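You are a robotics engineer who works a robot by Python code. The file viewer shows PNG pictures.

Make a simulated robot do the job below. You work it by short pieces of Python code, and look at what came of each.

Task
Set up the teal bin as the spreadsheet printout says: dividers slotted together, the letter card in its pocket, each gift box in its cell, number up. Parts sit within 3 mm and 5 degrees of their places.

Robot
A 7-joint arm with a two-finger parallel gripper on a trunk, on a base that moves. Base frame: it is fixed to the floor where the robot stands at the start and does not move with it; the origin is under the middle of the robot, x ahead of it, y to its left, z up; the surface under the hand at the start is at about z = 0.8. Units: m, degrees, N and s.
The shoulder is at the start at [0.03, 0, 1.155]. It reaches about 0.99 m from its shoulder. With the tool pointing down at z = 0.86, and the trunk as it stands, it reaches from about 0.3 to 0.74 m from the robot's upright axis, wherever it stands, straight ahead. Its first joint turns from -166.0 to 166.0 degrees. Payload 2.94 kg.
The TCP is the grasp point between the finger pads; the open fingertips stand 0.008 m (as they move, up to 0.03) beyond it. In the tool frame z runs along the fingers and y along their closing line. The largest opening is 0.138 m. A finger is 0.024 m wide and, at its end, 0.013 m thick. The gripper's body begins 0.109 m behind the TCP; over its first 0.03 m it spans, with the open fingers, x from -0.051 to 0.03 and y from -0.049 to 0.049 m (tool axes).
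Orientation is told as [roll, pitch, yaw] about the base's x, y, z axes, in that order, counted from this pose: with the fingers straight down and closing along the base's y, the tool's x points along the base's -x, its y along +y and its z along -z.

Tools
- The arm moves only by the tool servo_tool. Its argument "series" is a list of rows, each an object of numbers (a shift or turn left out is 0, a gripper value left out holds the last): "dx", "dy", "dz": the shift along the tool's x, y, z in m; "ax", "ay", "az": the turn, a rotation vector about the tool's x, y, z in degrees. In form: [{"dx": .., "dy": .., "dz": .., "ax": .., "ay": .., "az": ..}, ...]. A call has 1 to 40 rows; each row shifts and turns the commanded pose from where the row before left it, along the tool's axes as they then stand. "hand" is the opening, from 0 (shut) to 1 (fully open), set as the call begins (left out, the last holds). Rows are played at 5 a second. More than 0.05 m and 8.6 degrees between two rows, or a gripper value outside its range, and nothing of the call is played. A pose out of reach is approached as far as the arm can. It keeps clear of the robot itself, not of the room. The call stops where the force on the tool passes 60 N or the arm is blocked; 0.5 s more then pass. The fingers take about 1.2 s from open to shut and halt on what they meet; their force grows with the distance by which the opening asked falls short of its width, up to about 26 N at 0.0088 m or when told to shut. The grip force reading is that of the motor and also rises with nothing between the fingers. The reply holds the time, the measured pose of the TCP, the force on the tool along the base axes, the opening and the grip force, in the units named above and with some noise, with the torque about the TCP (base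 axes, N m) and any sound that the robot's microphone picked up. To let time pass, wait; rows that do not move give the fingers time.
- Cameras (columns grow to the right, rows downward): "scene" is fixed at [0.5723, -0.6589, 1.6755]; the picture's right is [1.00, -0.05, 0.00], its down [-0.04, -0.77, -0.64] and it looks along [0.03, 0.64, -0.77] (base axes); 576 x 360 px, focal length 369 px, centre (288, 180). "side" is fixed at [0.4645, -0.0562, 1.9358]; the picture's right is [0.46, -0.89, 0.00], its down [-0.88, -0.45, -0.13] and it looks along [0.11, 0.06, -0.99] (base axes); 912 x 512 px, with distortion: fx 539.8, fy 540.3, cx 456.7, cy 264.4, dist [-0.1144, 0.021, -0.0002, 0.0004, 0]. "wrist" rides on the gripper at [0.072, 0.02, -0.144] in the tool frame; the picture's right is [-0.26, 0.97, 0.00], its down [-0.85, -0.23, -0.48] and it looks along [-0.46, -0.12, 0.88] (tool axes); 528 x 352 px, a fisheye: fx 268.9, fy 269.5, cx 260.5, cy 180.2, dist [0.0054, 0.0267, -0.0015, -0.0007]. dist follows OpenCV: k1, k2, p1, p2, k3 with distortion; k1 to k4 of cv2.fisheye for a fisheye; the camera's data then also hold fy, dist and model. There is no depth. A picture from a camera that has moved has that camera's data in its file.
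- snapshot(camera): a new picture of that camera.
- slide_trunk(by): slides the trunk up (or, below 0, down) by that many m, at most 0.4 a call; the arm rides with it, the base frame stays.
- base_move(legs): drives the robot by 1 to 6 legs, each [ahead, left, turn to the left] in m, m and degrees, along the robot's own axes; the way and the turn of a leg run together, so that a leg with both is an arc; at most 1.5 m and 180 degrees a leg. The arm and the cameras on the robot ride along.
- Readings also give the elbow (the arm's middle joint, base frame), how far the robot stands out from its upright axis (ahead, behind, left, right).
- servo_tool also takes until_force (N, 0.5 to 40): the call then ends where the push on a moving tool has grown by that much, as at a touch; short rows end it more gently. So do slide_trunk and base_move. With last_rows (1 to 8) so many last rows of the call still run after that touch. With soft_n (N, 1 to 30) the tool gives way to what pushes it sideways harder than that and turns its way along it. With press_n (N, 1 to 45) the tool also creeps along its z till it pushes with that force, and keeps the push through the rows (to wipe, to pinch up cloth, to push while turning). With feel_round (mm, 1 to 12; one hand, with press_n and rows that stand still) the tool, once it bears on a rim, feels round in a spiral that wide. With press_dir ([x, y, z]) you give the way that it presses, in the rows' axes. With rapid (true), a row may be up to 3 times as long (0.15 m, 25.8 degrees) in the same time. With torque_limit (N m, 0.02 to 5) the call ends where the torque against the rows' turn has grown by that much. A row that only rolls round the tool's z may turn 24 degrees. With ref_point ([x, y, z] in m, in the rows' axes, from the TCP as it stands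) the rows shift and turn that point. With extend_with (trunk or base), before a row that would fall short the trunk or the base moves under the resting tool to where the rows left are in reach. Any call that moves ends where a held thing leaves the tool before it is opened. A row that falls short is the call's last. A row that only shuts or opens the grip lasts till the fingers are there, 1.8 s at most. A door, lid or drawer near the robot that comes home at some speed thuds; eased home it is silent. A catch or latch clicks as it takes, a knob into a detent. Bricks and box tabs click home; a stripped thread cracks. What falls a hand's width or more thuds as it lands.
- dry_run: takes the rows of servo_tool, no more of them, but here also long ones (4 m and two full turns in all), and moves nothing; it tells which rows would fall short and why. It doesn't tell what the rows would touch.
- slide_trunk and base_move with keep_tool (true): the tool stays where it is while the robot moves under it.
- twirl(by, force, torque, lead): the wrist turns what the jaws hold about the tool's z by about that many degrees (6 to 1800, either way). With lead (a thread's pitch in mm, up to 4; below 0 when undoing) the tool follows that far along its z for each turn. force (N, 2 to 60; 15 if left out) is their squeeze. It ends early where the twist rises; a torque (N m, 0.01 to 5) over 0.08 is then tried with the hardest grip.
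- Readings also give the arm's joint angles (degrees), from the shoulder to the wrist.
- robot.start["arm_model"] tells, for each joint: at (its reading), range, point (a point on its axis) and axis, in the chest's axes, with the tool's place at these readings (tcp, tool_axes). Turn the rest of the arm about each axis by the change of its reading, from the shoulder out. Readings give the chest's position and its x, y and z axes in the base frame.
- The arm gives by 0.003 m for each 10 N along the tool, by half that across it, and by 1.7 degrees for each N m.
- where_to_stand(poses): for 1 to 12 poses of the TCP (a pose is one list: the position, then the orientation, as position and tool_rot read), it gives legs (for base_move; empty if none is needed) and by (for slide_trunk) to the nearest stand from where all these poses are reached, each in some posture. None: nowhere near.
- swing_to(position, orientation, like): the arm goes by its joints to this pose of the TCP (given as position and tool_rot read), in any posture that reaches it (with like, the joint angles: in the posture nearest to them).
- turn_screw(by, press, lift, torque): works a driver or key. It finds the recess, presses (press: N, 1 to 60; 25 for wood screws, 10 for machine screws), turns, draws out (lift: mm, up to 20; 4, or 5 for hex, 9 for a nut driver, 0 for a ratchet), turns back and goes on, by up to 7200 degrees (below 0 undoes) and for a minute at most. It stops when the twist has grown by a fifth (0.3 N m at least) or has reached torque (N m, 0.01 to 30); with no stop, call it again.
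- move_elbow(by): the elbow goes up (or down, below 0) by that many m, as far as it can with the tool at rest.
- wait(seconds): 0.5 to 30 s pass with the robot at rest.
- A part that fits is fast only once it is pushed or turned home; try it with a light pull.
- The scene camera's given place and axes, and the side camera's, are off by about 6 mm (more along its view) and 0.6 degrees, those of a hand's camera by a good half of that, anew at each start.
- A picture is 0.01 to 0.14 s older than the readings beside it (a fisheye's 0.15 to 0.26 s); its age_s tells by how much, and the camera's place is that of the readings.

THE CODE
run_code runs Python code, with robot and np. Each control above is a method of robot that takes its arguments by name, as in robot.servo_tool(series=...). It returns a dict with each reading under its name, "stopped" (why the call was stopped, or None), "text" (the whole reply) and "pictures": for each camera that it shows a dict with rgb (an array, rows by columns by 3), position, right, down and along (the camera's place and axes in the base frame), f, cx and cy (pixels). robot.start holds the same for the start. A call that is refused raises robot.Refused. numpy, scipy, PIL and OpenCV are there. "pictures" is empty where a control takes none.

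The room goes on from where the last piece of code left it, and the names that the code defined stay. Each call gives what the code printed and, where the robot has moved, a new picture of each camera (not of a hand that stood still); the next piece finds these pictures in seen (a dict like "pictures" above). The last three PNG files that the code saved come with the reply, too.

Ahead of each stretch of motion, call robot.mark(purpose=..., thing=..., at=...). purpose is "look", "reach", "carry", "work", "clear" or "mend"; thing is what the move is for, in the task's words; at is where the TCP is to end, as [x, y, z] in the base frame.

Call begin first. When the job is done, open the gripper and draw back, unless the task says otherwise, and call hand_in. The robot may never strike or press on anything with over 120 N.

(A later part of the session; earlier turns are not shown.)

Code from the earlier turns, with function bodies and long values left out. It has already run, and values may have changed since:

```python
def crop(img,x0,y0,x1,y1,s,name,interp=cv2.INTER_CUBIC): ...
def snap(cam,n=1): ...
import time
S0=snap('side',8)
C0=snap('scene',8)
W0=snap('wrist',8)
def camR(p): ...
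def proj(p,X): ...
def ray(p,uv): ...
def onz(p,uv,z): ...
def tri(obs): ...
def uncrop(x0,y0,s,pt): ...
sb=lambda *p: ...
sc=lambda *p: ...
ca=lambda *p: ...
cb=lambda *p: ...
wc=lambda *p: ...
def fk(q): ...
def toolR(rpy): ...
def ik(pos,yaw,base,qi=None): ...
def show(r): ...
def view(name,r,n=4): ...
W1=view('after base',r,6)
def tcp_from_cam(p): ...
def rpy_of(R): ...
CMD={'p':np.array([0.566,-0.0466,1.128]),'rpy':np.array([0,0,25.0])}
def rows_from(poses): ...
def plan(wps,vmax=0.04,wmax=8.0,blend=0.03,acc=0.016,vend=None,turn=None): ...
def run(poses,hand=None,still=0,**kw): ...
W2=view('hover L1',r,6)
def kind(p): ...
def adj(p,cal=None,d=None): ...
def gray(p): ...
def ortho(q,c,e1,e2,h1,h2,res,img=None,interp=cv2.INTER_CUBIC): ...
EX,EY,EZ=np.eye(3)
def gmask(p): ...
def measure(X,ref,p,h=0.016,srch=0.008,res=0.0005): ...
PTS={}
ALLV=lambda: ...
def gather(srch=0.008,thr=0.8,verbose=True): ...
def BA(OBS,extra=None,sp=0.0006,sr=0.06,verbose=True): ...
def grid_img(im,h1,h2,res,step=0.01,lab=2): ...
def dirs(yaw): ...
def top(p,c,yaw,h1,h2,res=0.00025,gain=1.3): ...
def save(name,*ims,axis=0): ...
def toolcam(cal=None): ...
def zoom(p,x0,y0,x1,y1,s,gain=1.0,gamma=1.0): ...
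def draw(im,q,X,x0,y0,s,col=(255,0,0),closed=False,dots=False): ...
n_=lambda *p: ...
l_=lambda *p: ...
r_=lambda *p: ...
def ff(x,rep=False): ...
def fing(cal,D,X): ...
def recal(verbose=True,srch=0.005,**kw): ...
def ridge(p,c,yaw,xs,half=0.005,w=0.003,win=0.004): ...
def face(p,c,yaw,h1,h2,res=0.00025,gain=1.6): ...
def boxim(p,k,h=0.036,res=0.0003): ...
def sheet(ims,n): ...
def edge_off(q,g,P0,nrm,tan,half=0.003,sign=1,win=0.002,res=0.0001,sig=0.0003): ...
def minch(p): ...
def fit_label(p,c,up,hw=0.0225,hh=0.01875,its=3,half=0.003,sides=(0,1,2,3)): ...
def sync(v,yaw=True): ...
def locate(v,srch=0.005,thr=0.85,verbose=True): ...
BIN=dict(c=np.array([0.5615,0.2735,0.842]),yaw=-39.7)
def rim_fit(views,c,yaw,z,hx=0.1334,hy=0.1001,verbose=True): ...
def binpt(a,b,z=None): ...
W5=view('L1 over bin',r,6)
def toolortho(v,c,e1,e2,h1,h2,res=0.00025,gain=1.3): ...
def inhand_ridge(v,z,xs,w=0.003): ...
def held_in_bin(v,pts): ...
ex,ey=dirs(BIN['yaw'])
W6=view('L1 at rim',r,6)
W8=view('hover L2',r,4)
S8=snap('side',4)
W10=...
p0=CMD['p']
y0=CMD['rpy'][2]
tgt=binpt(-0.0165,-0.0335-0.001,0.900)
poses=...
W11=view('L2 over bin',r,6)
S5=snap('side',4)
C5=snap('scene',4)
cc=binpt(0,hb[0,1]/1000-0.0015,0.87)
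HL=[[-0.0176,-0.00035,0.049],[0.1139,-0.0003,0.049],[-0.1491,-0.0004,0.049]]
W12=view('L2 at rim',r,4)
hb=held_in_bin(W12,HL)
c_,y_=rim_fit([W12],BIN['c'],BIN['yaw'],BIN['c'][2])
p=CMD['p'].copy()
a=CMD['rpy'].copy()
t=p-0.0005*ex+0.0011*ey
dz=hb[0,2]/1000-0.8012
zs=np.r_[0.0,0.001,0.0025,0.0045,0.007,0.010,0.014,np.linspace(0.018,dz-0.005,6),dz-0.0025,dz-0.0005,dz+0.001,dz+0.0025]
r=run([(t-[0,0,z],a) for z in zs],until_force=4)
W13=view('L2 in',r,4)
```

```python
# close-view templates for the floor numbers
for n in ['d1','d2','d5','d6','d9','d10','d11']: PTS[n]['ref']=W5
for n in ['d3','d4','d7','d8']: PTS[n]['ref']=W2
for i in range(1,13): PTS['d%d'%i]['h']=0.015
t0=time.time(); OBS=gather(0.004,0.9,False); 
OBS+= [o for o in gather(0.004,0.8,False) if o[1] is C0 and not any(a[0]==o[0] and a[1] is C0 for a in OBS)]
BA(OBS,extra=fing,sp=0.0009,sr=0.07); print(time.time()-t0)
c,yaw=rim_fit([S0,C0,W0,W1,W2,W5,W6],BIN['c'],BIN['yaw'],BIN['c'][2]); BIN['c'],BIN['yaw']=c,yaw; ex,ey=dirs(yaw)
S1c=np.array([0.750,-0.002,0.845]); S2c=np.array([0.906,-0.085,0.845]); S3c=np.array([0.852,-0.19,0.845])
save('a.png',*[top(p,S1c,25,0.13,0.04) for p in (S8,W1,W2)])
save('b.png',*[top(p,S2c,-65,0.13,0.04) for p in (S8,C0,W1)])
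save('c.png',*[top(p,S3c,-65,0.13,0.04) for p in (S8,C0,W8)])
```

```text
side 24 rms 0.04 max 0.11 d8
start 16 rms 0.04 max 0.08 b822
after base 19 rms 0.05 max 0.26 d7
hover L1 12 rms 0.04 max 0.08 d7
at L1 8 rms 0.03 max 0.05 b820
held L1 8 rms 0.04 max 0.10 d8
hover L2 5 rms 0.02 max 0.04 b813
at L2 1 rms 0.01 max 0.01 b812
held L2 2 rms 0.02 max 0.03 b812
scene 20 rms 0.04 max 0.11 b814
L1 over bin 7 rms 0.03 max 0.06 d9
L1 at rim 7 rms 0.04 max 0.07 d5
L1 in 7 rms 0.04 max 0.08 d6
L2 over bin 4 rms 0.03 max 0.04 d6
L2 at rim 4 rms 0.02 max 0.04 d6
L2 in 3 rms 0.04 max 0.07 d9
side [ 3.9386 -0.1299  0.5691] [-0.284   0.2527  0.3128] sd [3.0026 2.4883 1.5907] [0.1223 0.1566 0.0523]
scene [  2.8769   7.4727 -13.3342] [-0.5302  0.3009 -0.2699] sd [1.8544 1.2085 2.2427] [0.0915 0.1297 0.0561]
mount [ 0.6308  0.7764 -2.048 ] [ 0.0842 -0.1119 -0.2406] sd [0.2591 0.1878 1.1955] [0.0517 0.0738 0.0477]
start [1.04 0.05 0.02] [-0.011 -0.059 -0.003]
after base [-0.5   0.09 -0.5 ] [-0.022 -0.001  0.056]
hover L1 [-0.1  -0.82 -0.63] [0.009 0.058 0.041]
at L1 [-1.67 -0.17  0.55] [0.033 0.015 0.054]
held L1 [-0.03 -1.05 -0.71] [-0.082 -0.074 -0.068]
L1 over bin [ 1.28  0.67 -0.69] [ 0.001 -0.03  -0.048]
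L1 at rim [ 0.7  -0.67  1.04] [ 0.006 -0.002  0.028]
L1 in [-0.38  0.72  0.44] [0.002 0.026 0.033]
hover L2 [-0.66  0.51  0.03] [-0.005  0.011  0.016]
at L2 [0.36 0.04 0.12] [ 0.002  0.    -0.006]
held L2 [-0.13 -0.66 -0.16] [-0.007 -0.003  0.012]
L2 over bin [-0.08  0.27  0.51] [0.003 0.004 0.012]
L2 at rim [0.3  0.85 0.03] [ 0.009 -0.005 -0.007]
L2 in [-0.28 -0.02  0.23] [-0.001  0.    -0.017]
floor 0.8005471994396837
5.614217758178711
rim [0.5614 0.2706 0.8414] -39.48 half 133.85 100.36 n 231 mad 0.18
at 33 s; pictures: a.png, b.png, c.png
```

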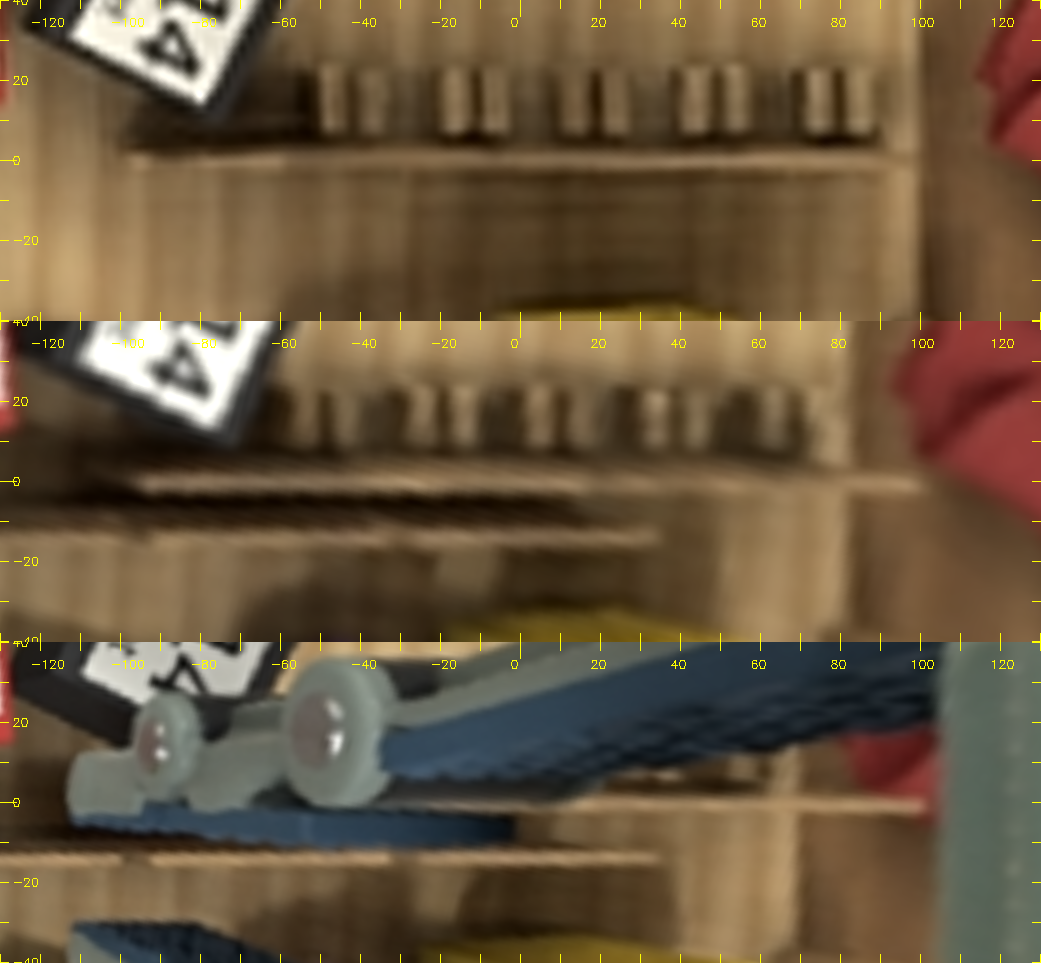

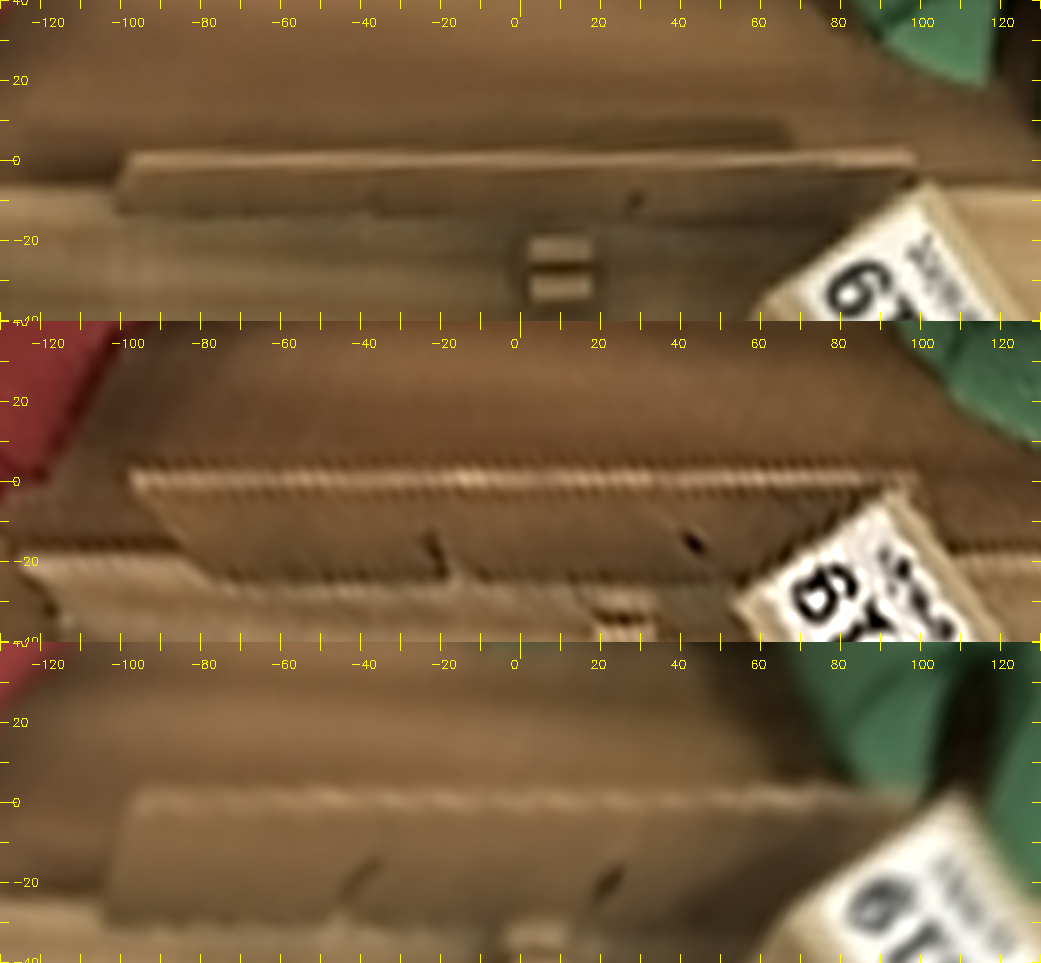

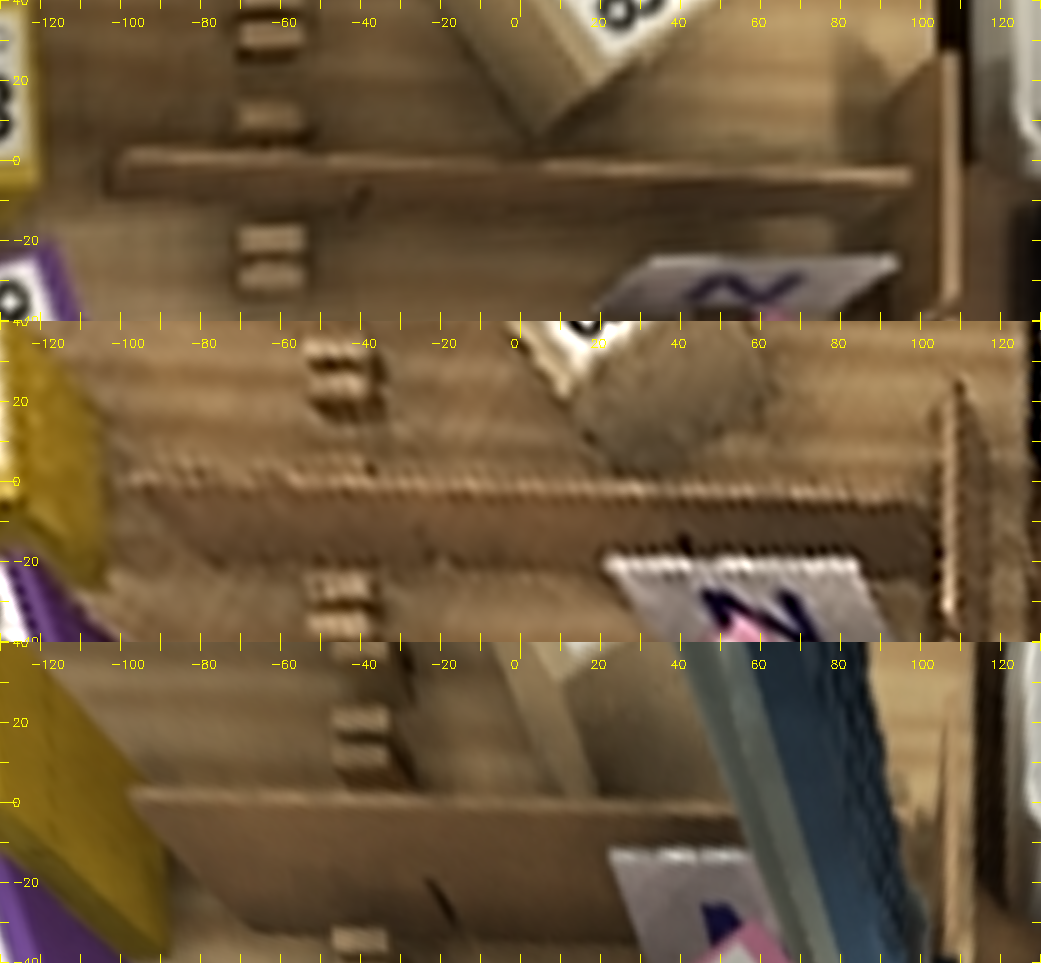

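```python
def linefit(views,c,yaw,xs,z=None):
    c=np.array(c,float); 
    for it in range(2):
        e1,e2=dirs(yaw); X=[];Y=[]
        for p in views:
            o=ridge(p,c,yaw,xs,half=0.004 if it==0 else 0.002); X+=list(o[:,0]); Y+=list(o[:,1])
            if it==1: print(p['name'],np.round(o[:,1]*1000,1))
        X=np.array(X);Y=np.array(Y); w=np.ones(len(X))
        for j in range(8):
            k=np.polyfit(X,Y,1,w=w); w=1/np.sqrt(1+((Y-np.polyval(k,X))/0.0002)**2)
        c=c+k[1]*e2; yaw+=np.degrees(k[0])
    print(c,round(yaw,2)); return c,yaw
xs=[-0.085,-0.06,-0.04,-0.02,0.02,0.04,0.06,0.085]
S1c,S1y=linefit([S8,W1],S1c+0.002*dirs(25)[0]-[0,0,0.0005],25,xs)
S2c,S2y=linefit([S8,C0],S2c+0.0007*dirs(-65)[0]-[0,0,0.0005],-65,xs)
S3c,S3y=linefit([S8,C0],S3c-0.001*dirs(-65)[0]-0.0012*dirs(-65)[1]-[0,0,0.0005],-66.7,xs)
sync(W13,False)
robot.mark(purpose='clear',thing='long divider',at=CMD['p'].tolist())
r=run([],hand=0.105,still=1)
g=S1c; p0=CMD['p']; y0=CMD['rpy'][2]
robot.mark(purpose='reach',thing='short divider',at=[float(g[0]),float(g[1]),0.857])
poses=plan([[p0[0],p0[1],0.93,y0],[g[0],g[1],0.93,S1y],[g[0],g[1],0.892,S1y]],vmax=0.048,blend=0.035,acc=0.012)
r=run(poses,still=1)
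W14=view('hover S1',r,4); locate(W14)
S14=snap('side',4); S14['name']='s14'
save('a.png',zoom(W14,0,0,528,352,2.5,1.2,0.9))
save('b.png',top(S14,BIN['c'],BIN['yaw'],0.15,0.125,0.00028,1.8))
save('c.png',top(W14,S1c,S1y,0.13,0.04))
```

```text
s8 [0.  0.8 1.  1.1 0.1 0.2 0.6 0.2]
after base [ 0.   0.  -0.2 -0.3 -0.3 -0.3 -0.8 -0.1]
[ 0.752  -0.0016  0.8445] 24.97
s8 [-0.1 -0.1 -0.1 -0.2 -0.3 -0.4 -0.2 -0.2]
scene [0.3 0.4 0.2 0.5 0.3 0.2 0.5 0.4]
[ 0.9068 -0.0854  0.8445] -64.92
s8 [-0.1  0.4 -0.2  0.1 -0.1 -0.1 -0.1 -0.1]
scene [-0.8  2.   0.3  0.   0.4  0.2  0.6  0.1]
[ 0.8506 -0.1896  0.8445] -66.48
sync: true [0.5274 0.2555 0.8506] [ -0.03   0.04 -39.53] minus cmd [ 0.3 -0.9  2.9]
{'stopped': None, 'clock': 33.3, 'position': [0.5279, 0.2552, 0.85], 'tool_rot': [0.0, 0.2, -39.5], 'ft_force': [0.5, -0.6, 0.6], 'torque': [-0.01, 0.0, 0.01], 'gripper_width': 0.0141, 'grip_force': 0.0, 'joint angles': [-35.8, 49.8, -2.7, 88.6, 3.4, 41.7, 96.0]}
['mean force: [-0.09, 0.25, 0.23]', "joints allow a turn about the tool's z of: [110.0, -310.0]", 'robot x, y, heading: [0.2143, -0.2334, 25.2]', 'chest position: [0.2157, -0.2318, 1.1554]']
1 rows; cmd [0.5274 0.2555 0.8506] [  0.      0.    -39.399] camtcp None None
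{'stopped': None, 'clock': 36.3, 'position': [0.754, 0.0002, 0.8913], 'tool_rot': [0.2, 0.1, 25.1], 'ft_force': [-0.6, -0.7, -1.1], 'torque': [-0.01, -0.01, -0.03], 'gripper_width': 0.0141, 'grip_force': 0.0, 'joint angles': [8.2, 46.1, 9.2, 88.4, -9.0, 46.4, 4.5]}
["joints allow a turn about the tool's z of: [210.0, -210.0]", 'robot x, y, heading: [0.2143, -0.2334, 25.2]', 'chest position: [0.2158, -0.2319, 1.1554]']
14 rows; cmd [ 0.752  -0.0016  0.892 ] [ 0.      0.     24.9747] camtcp None None
hover S1 ['b812', 'b818', 'b819', 'b821', 'd7'] rms 0.09 d [-1.87 -0.33  1.45] [-0.007  0.045  0.089] tcp [ 0.7527 -0.0014  0.8925] [ 0.13  0.05 25.16]
at 36 s; pictures: scene, wrist, side, a.png, b.png, c.png
```

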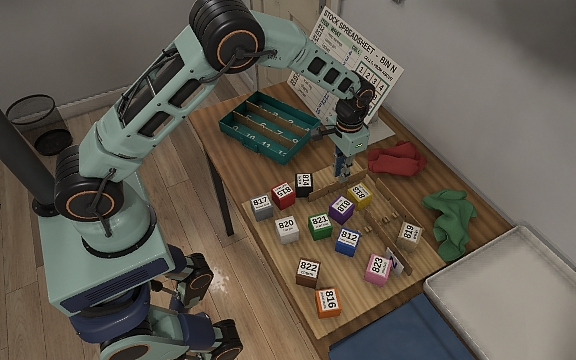

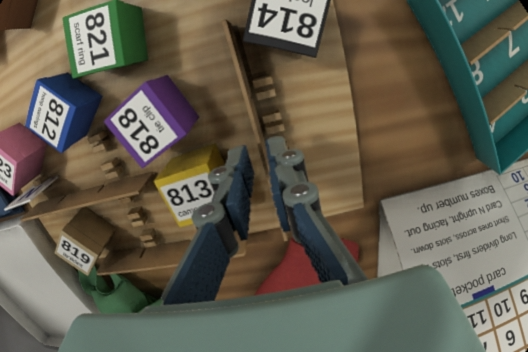

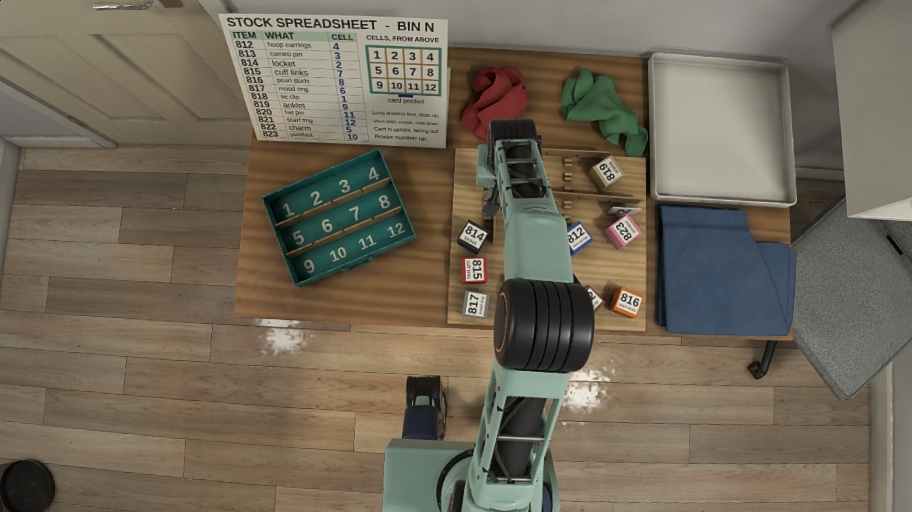

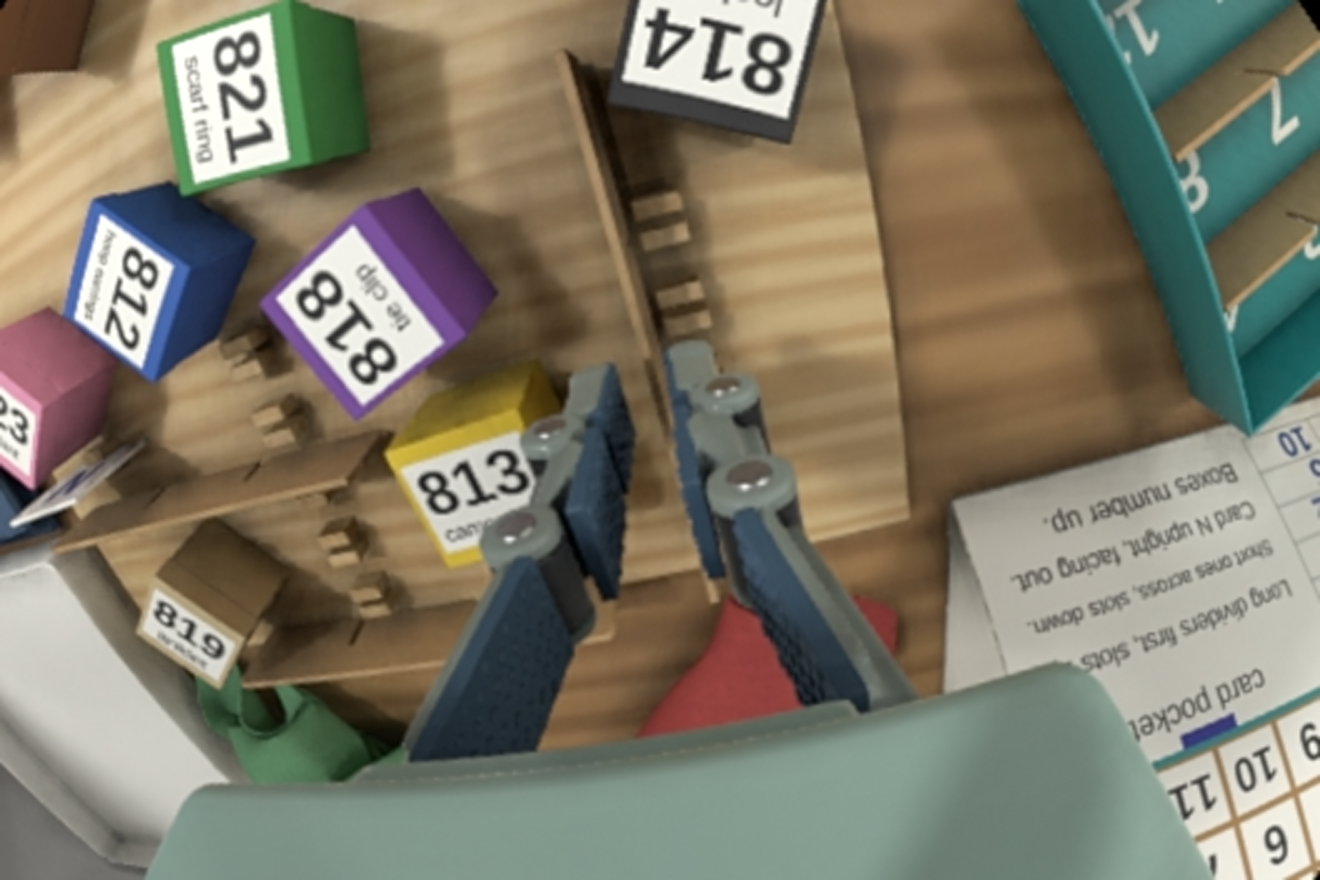

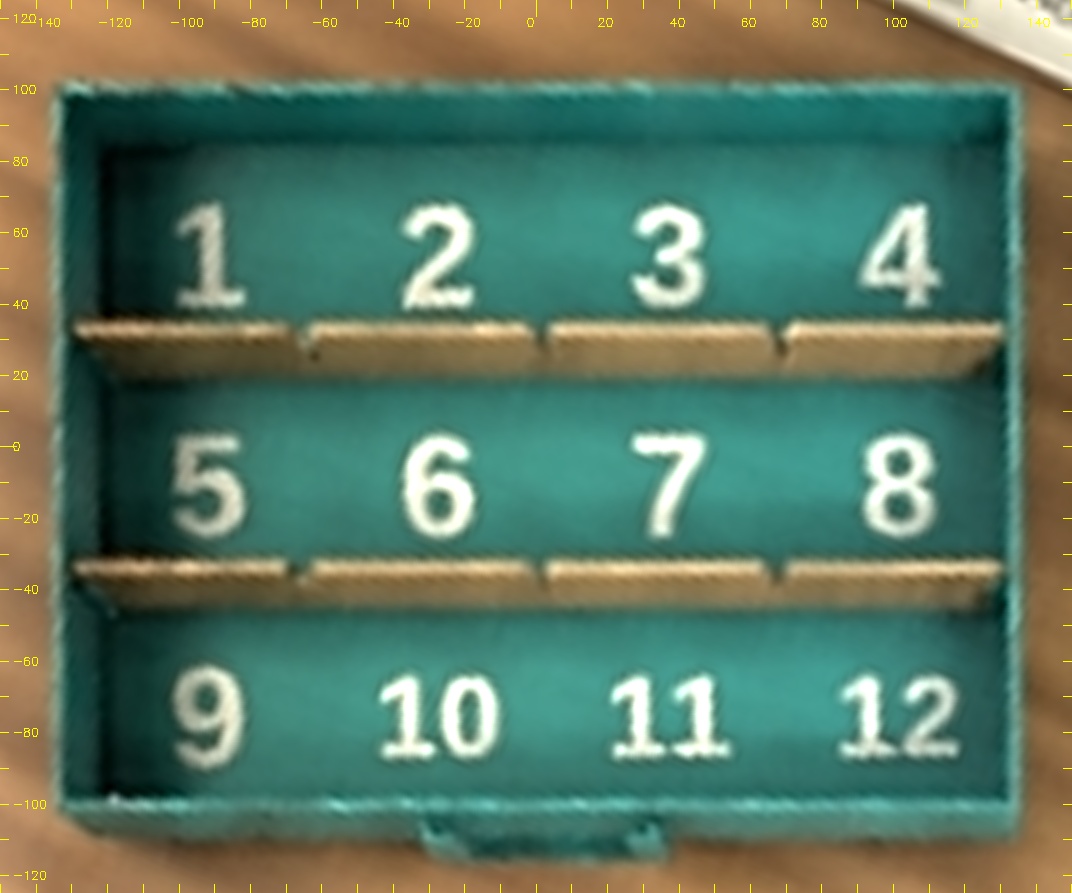

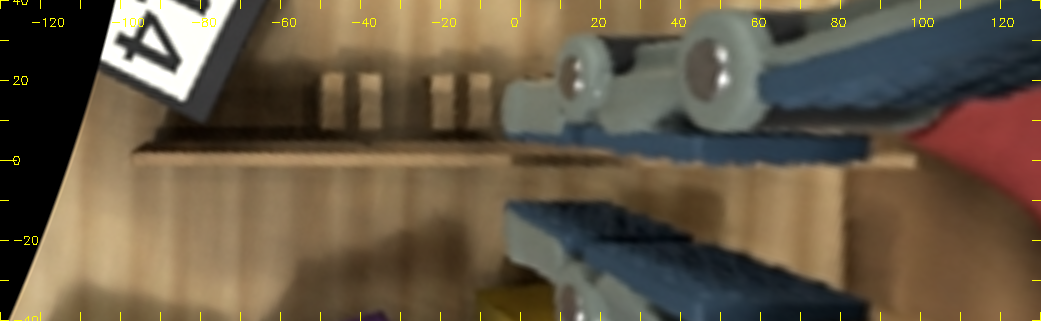

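```python
def descend_grab(c,yaw,off,z,name,hv):
    q=adj(hv); err=q['tcp']-CMD['p']; CMD['p']=CMD['p']+0.7*err
    e1,e2=dirs(yaw); g=c+off*e1
    y=CMD['rpy'][2]+0.6*((yaw-rpy_of(q['R'])[2]+180)%360-180)
    robot.mark(purpose='reach',thing=name,at=[float(g[0]),float(g[1]),z])
    r=run(plan([[g[0],g[1],CMD['p'][2]-0.010,y],[g[0],g[1],z,y]],vmax=0.02,acc=0.008,blend=0.008,vend=0.004),still=1)
    v=view('at '+name,r,3); locate(v); q=adj(v); d=q['R'].T@(c-q['tcp']); print('thing in tool',d)
    return v,d
S1c=S1c+0.001*dirs(S1y)[0]
W15,d=descend_grab(S1c,S1y,0,0.857,'short divider',W14)
if abs(d[1])<0.002:
    r=run([],hand=0.0,still=1)
    W16=view('held S1',r,4); locate(W16)
    save('b.png',toolortho(W15,[0,0,d[2]],-EX,-EY,0.12,0.015,0.0002),toolortho(W16,[0,0,d[2]],-EX,-EY,0.12,0.015,0.0002))
    save('a.png',zoom(W16,130,0,400,300,4,1.2,0.9))
```

```text
{'stopped': None, 'clock': 37.4, 'position': [0.7529, -0.0004, 0.8578], 'tool_rot': [0.1, 0.1, 25.0], 'ft_force': [0.5, -0.3, 0.0], 'torque': [-0.04, 0.03, 0.02], 'gripper_width': 0.0141, 'grip_force': 0.0, 'joint angles': [7.8, 49.5, 8.5, 88.5, -9.5, 42.8, 4.8]}
["joints allow a turn about the tool's z of: [210.0, -210.0]", 'robot x, y, heading: [0.2143, -0.2334, 25.2]', 'chest position: [0.2158, -0.2318, 1.1554]']
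5 rows; cmd [ 0.7529 -0.0012  0.857 ] [ 0.      0.     24.8637] camtcp None None
at short divider ['b812', 'b818', 'b819', 'b821'] rms 0.06 d [-0.16 -0.6   1.7 ] [-0.048  0.006  0.026] tcp [ 0.7526 -0.0028  0.8601] [ 0.12 -0.01 24.99]
thing in tool [-0.001   0.0013  0.0156]
{'stopped': None, 'clock': 38.2, 'position': [0.7529, -0.0004, 0.8579], 'tool_rot': [0.1, 0.1, 25.0], 'ft_force': [-0.5, 0.3, -0.2], 'torque': [0.0, 0.04, 0.0], 'gripper_width': 0.0028, 'grip_force': 22.9, 'joint angles': [7.8, 49.5, 8.5, 88.5, -9.5, 42.8, 4.8]}
['mean force: [-0.13, 0.07, -0.17]', "joints allow a turn about the tool's z of: [210.0, -210.0]", 'robot x, y, heading: [0.2143, -0.2334, 25.2]', 'chest position: [0.2157, -0.2318, 1.1554]']
1 rows; cmd [ 0.7529 -0.0012  0.857 ] [ 0.      0.     24.8637] camtcp None None
held S1 ['b812', 'b813', 'b818', 'b819', 'b821'] rms 0.07 d [-0.23 -0.47 -0.62] [-0.031  0.023  0.036] tcp [ 0.7525 -0.0026  0.8579] [ 0.13 -0.03 25.  ]
at 38 s; pictures: scene, wrist, side, b.png, a.png
```

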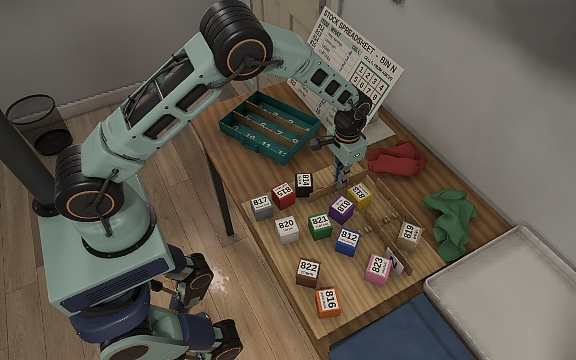

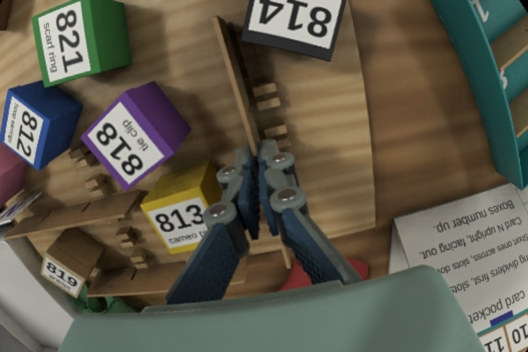

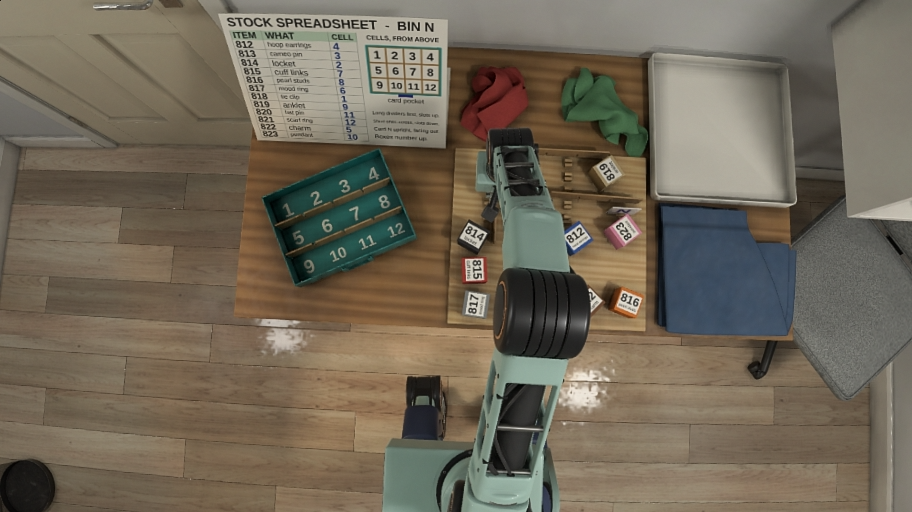

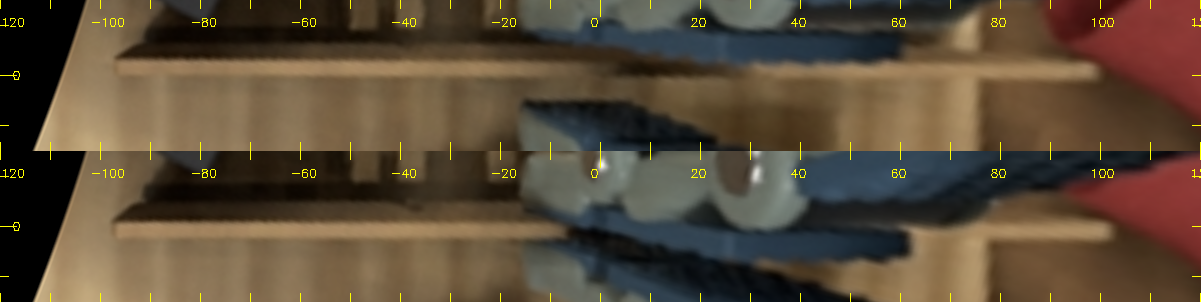

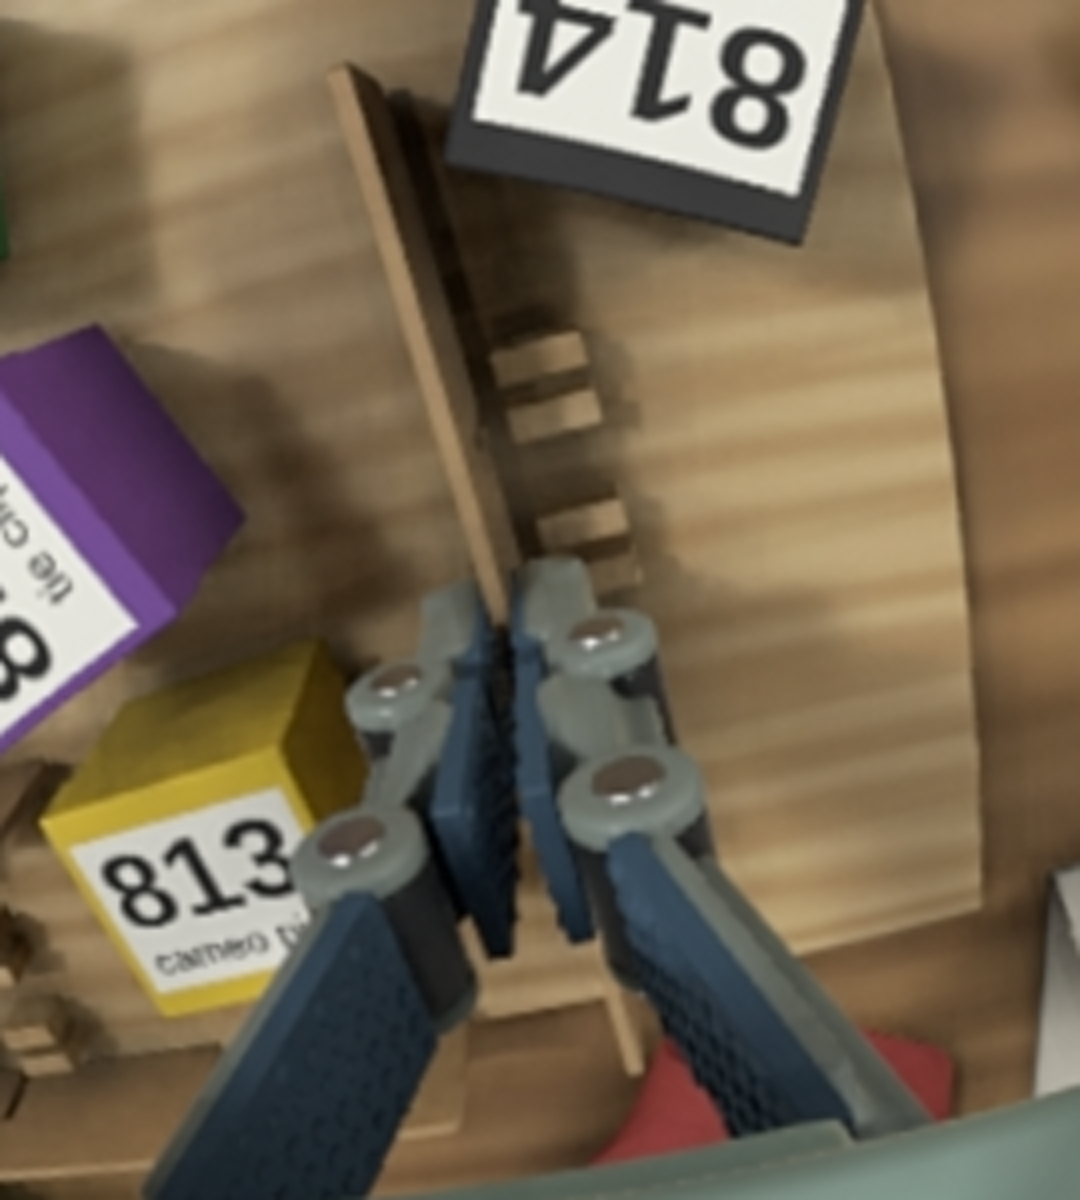

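```python
def sat(v):
    if 'rg' not in v: f=v['f32']; v['rg']=np.ascontiguousarray(f[...,0])
    return v['rg']
def inhand_short(v,z0,x0,L=0.196):
    q=toolcam(); g=sat(v); z=z0
    for it in range(3):
        yy=np.median(inhand_ridge(v,z,[x0+0.085,x0+0.07,0.04,-0.07,-0.08])[:,3])/1000
        a,sa=edge_off(q,g,np.array([x0+L/2,yy-0.0006,z]),EX,EY,half=0.004,sign=-1,win=0.0005,sig=0.0002)
        b,sb_=edge_off(q,g,np.array([x0-L/2,yy-0.0003,z]),-EX,EY,half=0.004,sign=-1,win=0.0007,sig=0.0003)
        xa=x0+L/2+a; xb=x0-L/2-b
        print('ends',round(xa*1000,2),round(xb*1000,2),'len',round((xa-xb)*1000,2),'z',round(z*1000,2),'y',round(yy*1000,2),round(sa),round(sb_))
        cx,cz=q['position'][0],q['position'][2]; k=L/(xa-xb)
        x0=cx+((xa+xb)/2-cx)*k; z=cz+(z-cz)*k
    return x0,yy,z
def carry_short(a,xoff,ztop,hv,zb=0.847,zl=0.955):
    sync(hv,False); p0=CMD['p']; y0=CMD['rpy'][2]
    tgt=binpt(a,xoff,zb+ztop+0.039); yw=BIN['yaw']+90
    robot.mark(purpose='carry',thing='short divider',at=[float(tgt[0]),float(tgt[1]),0.853])
    poses=plan([[p0[0],p0[1],zl+0.015,y0],[tgt[0],tgt[1],zl-0.005,yw],[tgt[0],tgt[1],tgt[2],yw]],vmax=0.046,blend=0.035,acc=0.011,vend=0.003)
    r=run(poses,still=2)
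    v=view('S over bin',r,5); locate(v); return v
W17=carry_short(-0.067+0.0009,-0.0014,0.0134,W16)
x0,yy,zt=inhand_short(W17,0.0134,-0.0014)
HS=[[x0,yy,zt+0.039],[x0+0.0335,yy,zt+0.039],[x0-0.0335,yy,zt+0.039],[x0+0.098,yy,zt+0.039],[x0-0.098,yy,zt+0.039]]
print(held_in_bin(W17,HS))
save('a.png',zoom(W17,0,0,528,352,2.5,1.2,0.9))
save('b.png',top(W17,binpt(0,0,0.8395),BIN['yaw'],0.15,0.115,0.00025,1.4))
```

```text
sync: true [ 0.7525 -0.0026  0.8579] [ 0.13 -0.03 25.  ] minus cmd [-0.5 -1.4  0.9]
{'stopped': None, 'clock': 42.5, 'position': [0.5103, 0.3142, 0.8998], 'tool_rot': [0.0, 0.3, 50.3], 'ft_force': [0.0, -0.2, 0.1], 'torque': [0.03, 0.01, 0.01], 'gripper_width': 0.0028, 'grip_force': 22.8, 'joint angles': [-27.8, 51.6, 17.2, 77.0, -16.6, 54.1, 23.4]}
['mean force: [-0.09, 0.2, -0.22]', "joints allow a turn about the tool's z of: [190.0, -220.0]", 'robot x, y, heading: [0.2143, -0.2334, 25.2]', 'chest position: [0.215, -0.2327, 1.1536]']
19 rows; cmd [0.5095 0.3115 0.8994] [ 0.      0.     50.5193] camtcp None None
S over bin ['d3', 'd4', 'd5', 'd6', 'd9', 'd10', 'd11', 'd12'] rms 0.17 d [ 0.45  0.45 -0.14] [ 0.051  0.028 -0.02 ] tcp [0.5106 0.3119 0.8996] [ 0.01  0.16 50.25]
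ends 96.97 -99.26 len 196.23 z 13.4 y -0.44 25 15
ends 96.94 -99.06 len 196.0 z 13.21 y -0.41 25 15
ends 96.94 -99.06 len 196.0 z 13.21 y -0.41 25 15
[[-65.05   0.6  847.34]
 [-65.21 -32.9  847.43]
 [-64.9   34.1  847.25]
 [-65.5  -97.4  847.61]
 [-64.6   98.6  847.07]]
at 42 s; pictures: scene, wrist, side, a.png, b.png
```

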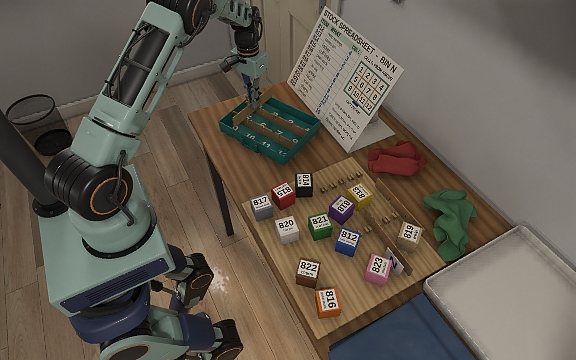

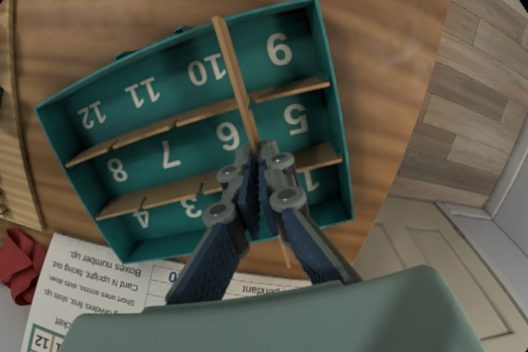

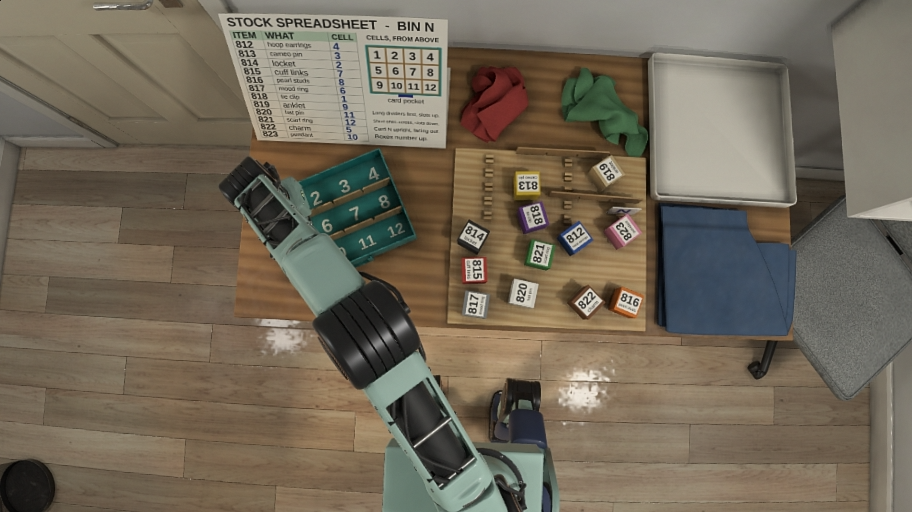

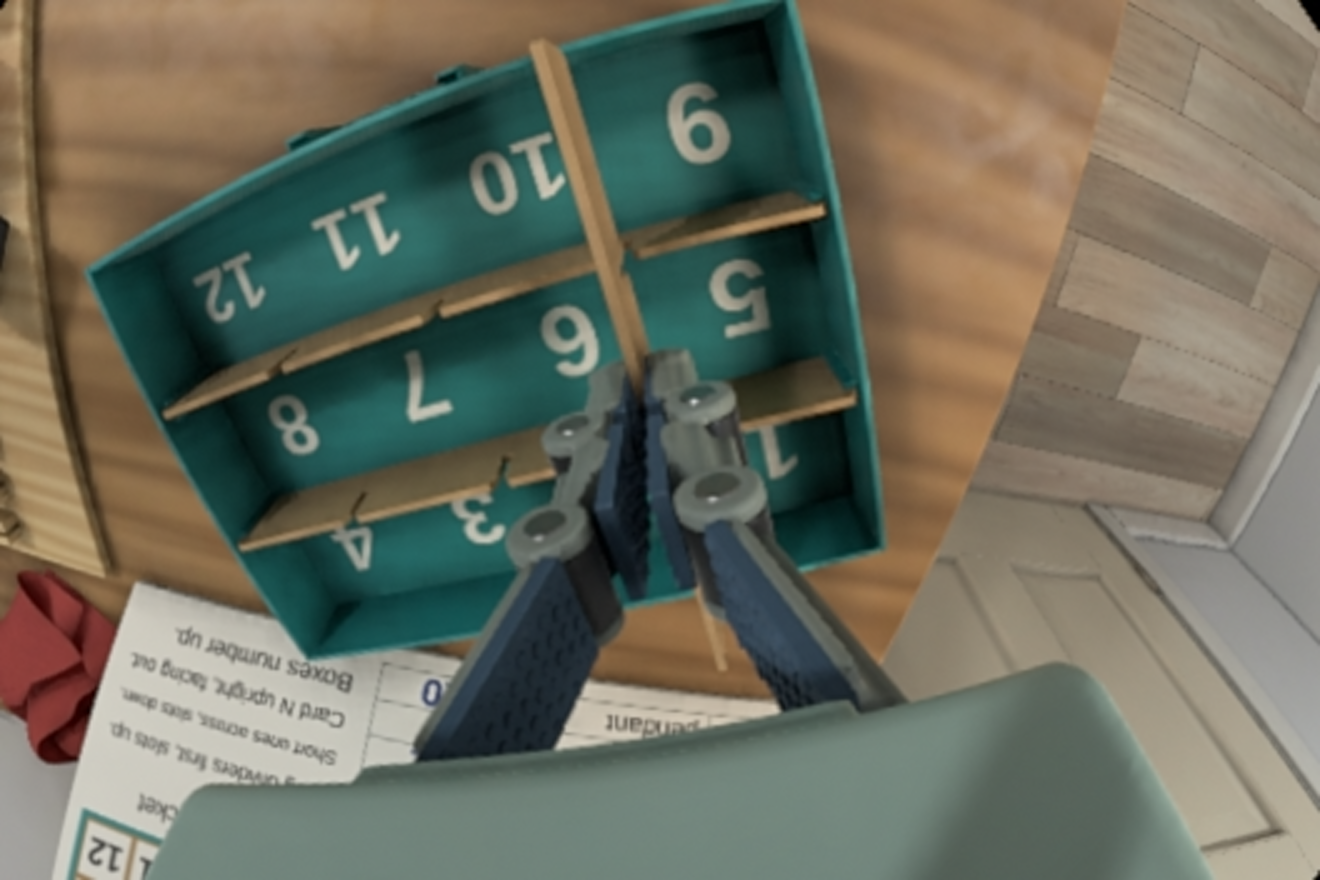

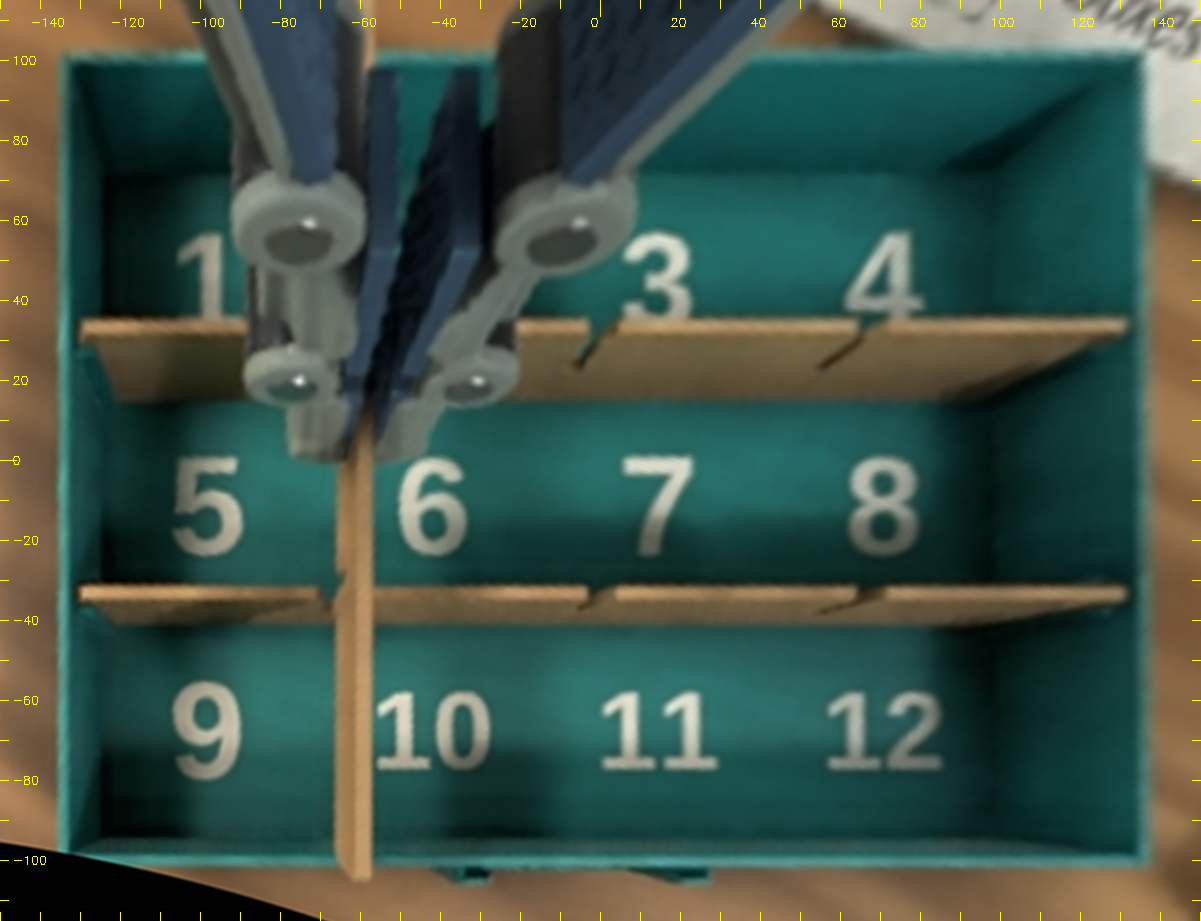

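```python
FLOOR=0.8008
def insert(v,H,ta,tb,yaw_t,name,force=4,extra=0.0025,gain=0.9):
    hb=held_in_bin(v,H); sync(v,False)
    p=CMD['p'].copy(); a=CMD['rpy'].copy(); a[2]+=gain*((yaw_t-rpy_of(adj(v)['R'])[2]+180)%360-180)
    t=p+gain*((ta-hb[0,0]/1000)*ex+(tb-hb[0,1]/1000)*ey)
    dz=hb[0,2]/1000-FLOOR
    zs=np.r_[0.0003,0.001,0.0025,0.0045,0.007,0.010,0.014,np.linspace(0.018,dz-0.005,int(np.ceil((dz-0.023)/0.0048))+1),dz-0.0025,dz-0.0005,dz+0.001,dz+extra]
    robot.mark(purpose='work',thing=name,at=[float(t[0]),float(t[1]),float(p[2]-dz)])
    r=run([(t-[0,0,z],a) for z in zs],until_force=force)
    w=view(name+' in',r,4); locate(w); print(held_in_bin(w,H)); return w
W18=insert(W17,HS,-0.0662,0.0001,BIN['yaw']+90,'short divider')
save('a.png',zoom(W18,0,0,528,352,2.5,1.2,0.9))
```

```text
sync: true [0.5106 0.3119 0.8996] [ 0.01  0.16 50.25] minus cmd [1.2 0.4 0.2]
{'stopped': "stopped in row 8: the force on the tool changed by as much as was asked; the commanded pose now lies on the row's line, as far along as the tool got", 'clock': 44.5, 'position': [0.5088, 0.3141, 0.89], 'tool_rot': [-0.1, 0.2, 50.8], 'ft_force': [0.7, 0.8, 1.0], 'torque': [0.04, -0.05, -0.01], 'gripper_width': 0.0028, 'grip_force': 23.2, 'joint angles': [-28.1, 52.3, 17.0, 77.3, -16.9, 53.0, 23.3]}
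["joints allow a turn about the tool's z of: [190.0, -220.0]", 'robot x, y, heading: [0.2143, -0.2334, 25.2]', 'chest position: [0.2151, -0.2328, 1.1536]', "stopped in row 8: the force on the tool changed by as much as was asked; the commanded pose now lies on the row's line, as far along as the tool got"]
17 rows; cmd [0.5096 0.3122 0.8505] [ 0.      0.     50.7577] camtcp None None
short divider in ['d3', 'd4', 'd5', 'd6', 'd9', 'd10', 'd11', 'd12'] rms 0.15 d [-1.43 -1.24 -1.64] [ 0.005  0.065 -0.036] tcp [0.5089 0.3117 0.8907] [-0.05  0.12 50.75]
[[-66.15  -0.65 838.47]
 [-66.01 -34.15 838.55]
 [-66.28  32.85 838.4 ]
 [-65.76 -98.65 838.69]
 [-66.54  97.35 838.26]]
at 44 s; pictures: scene, wrist, side, a.png
```

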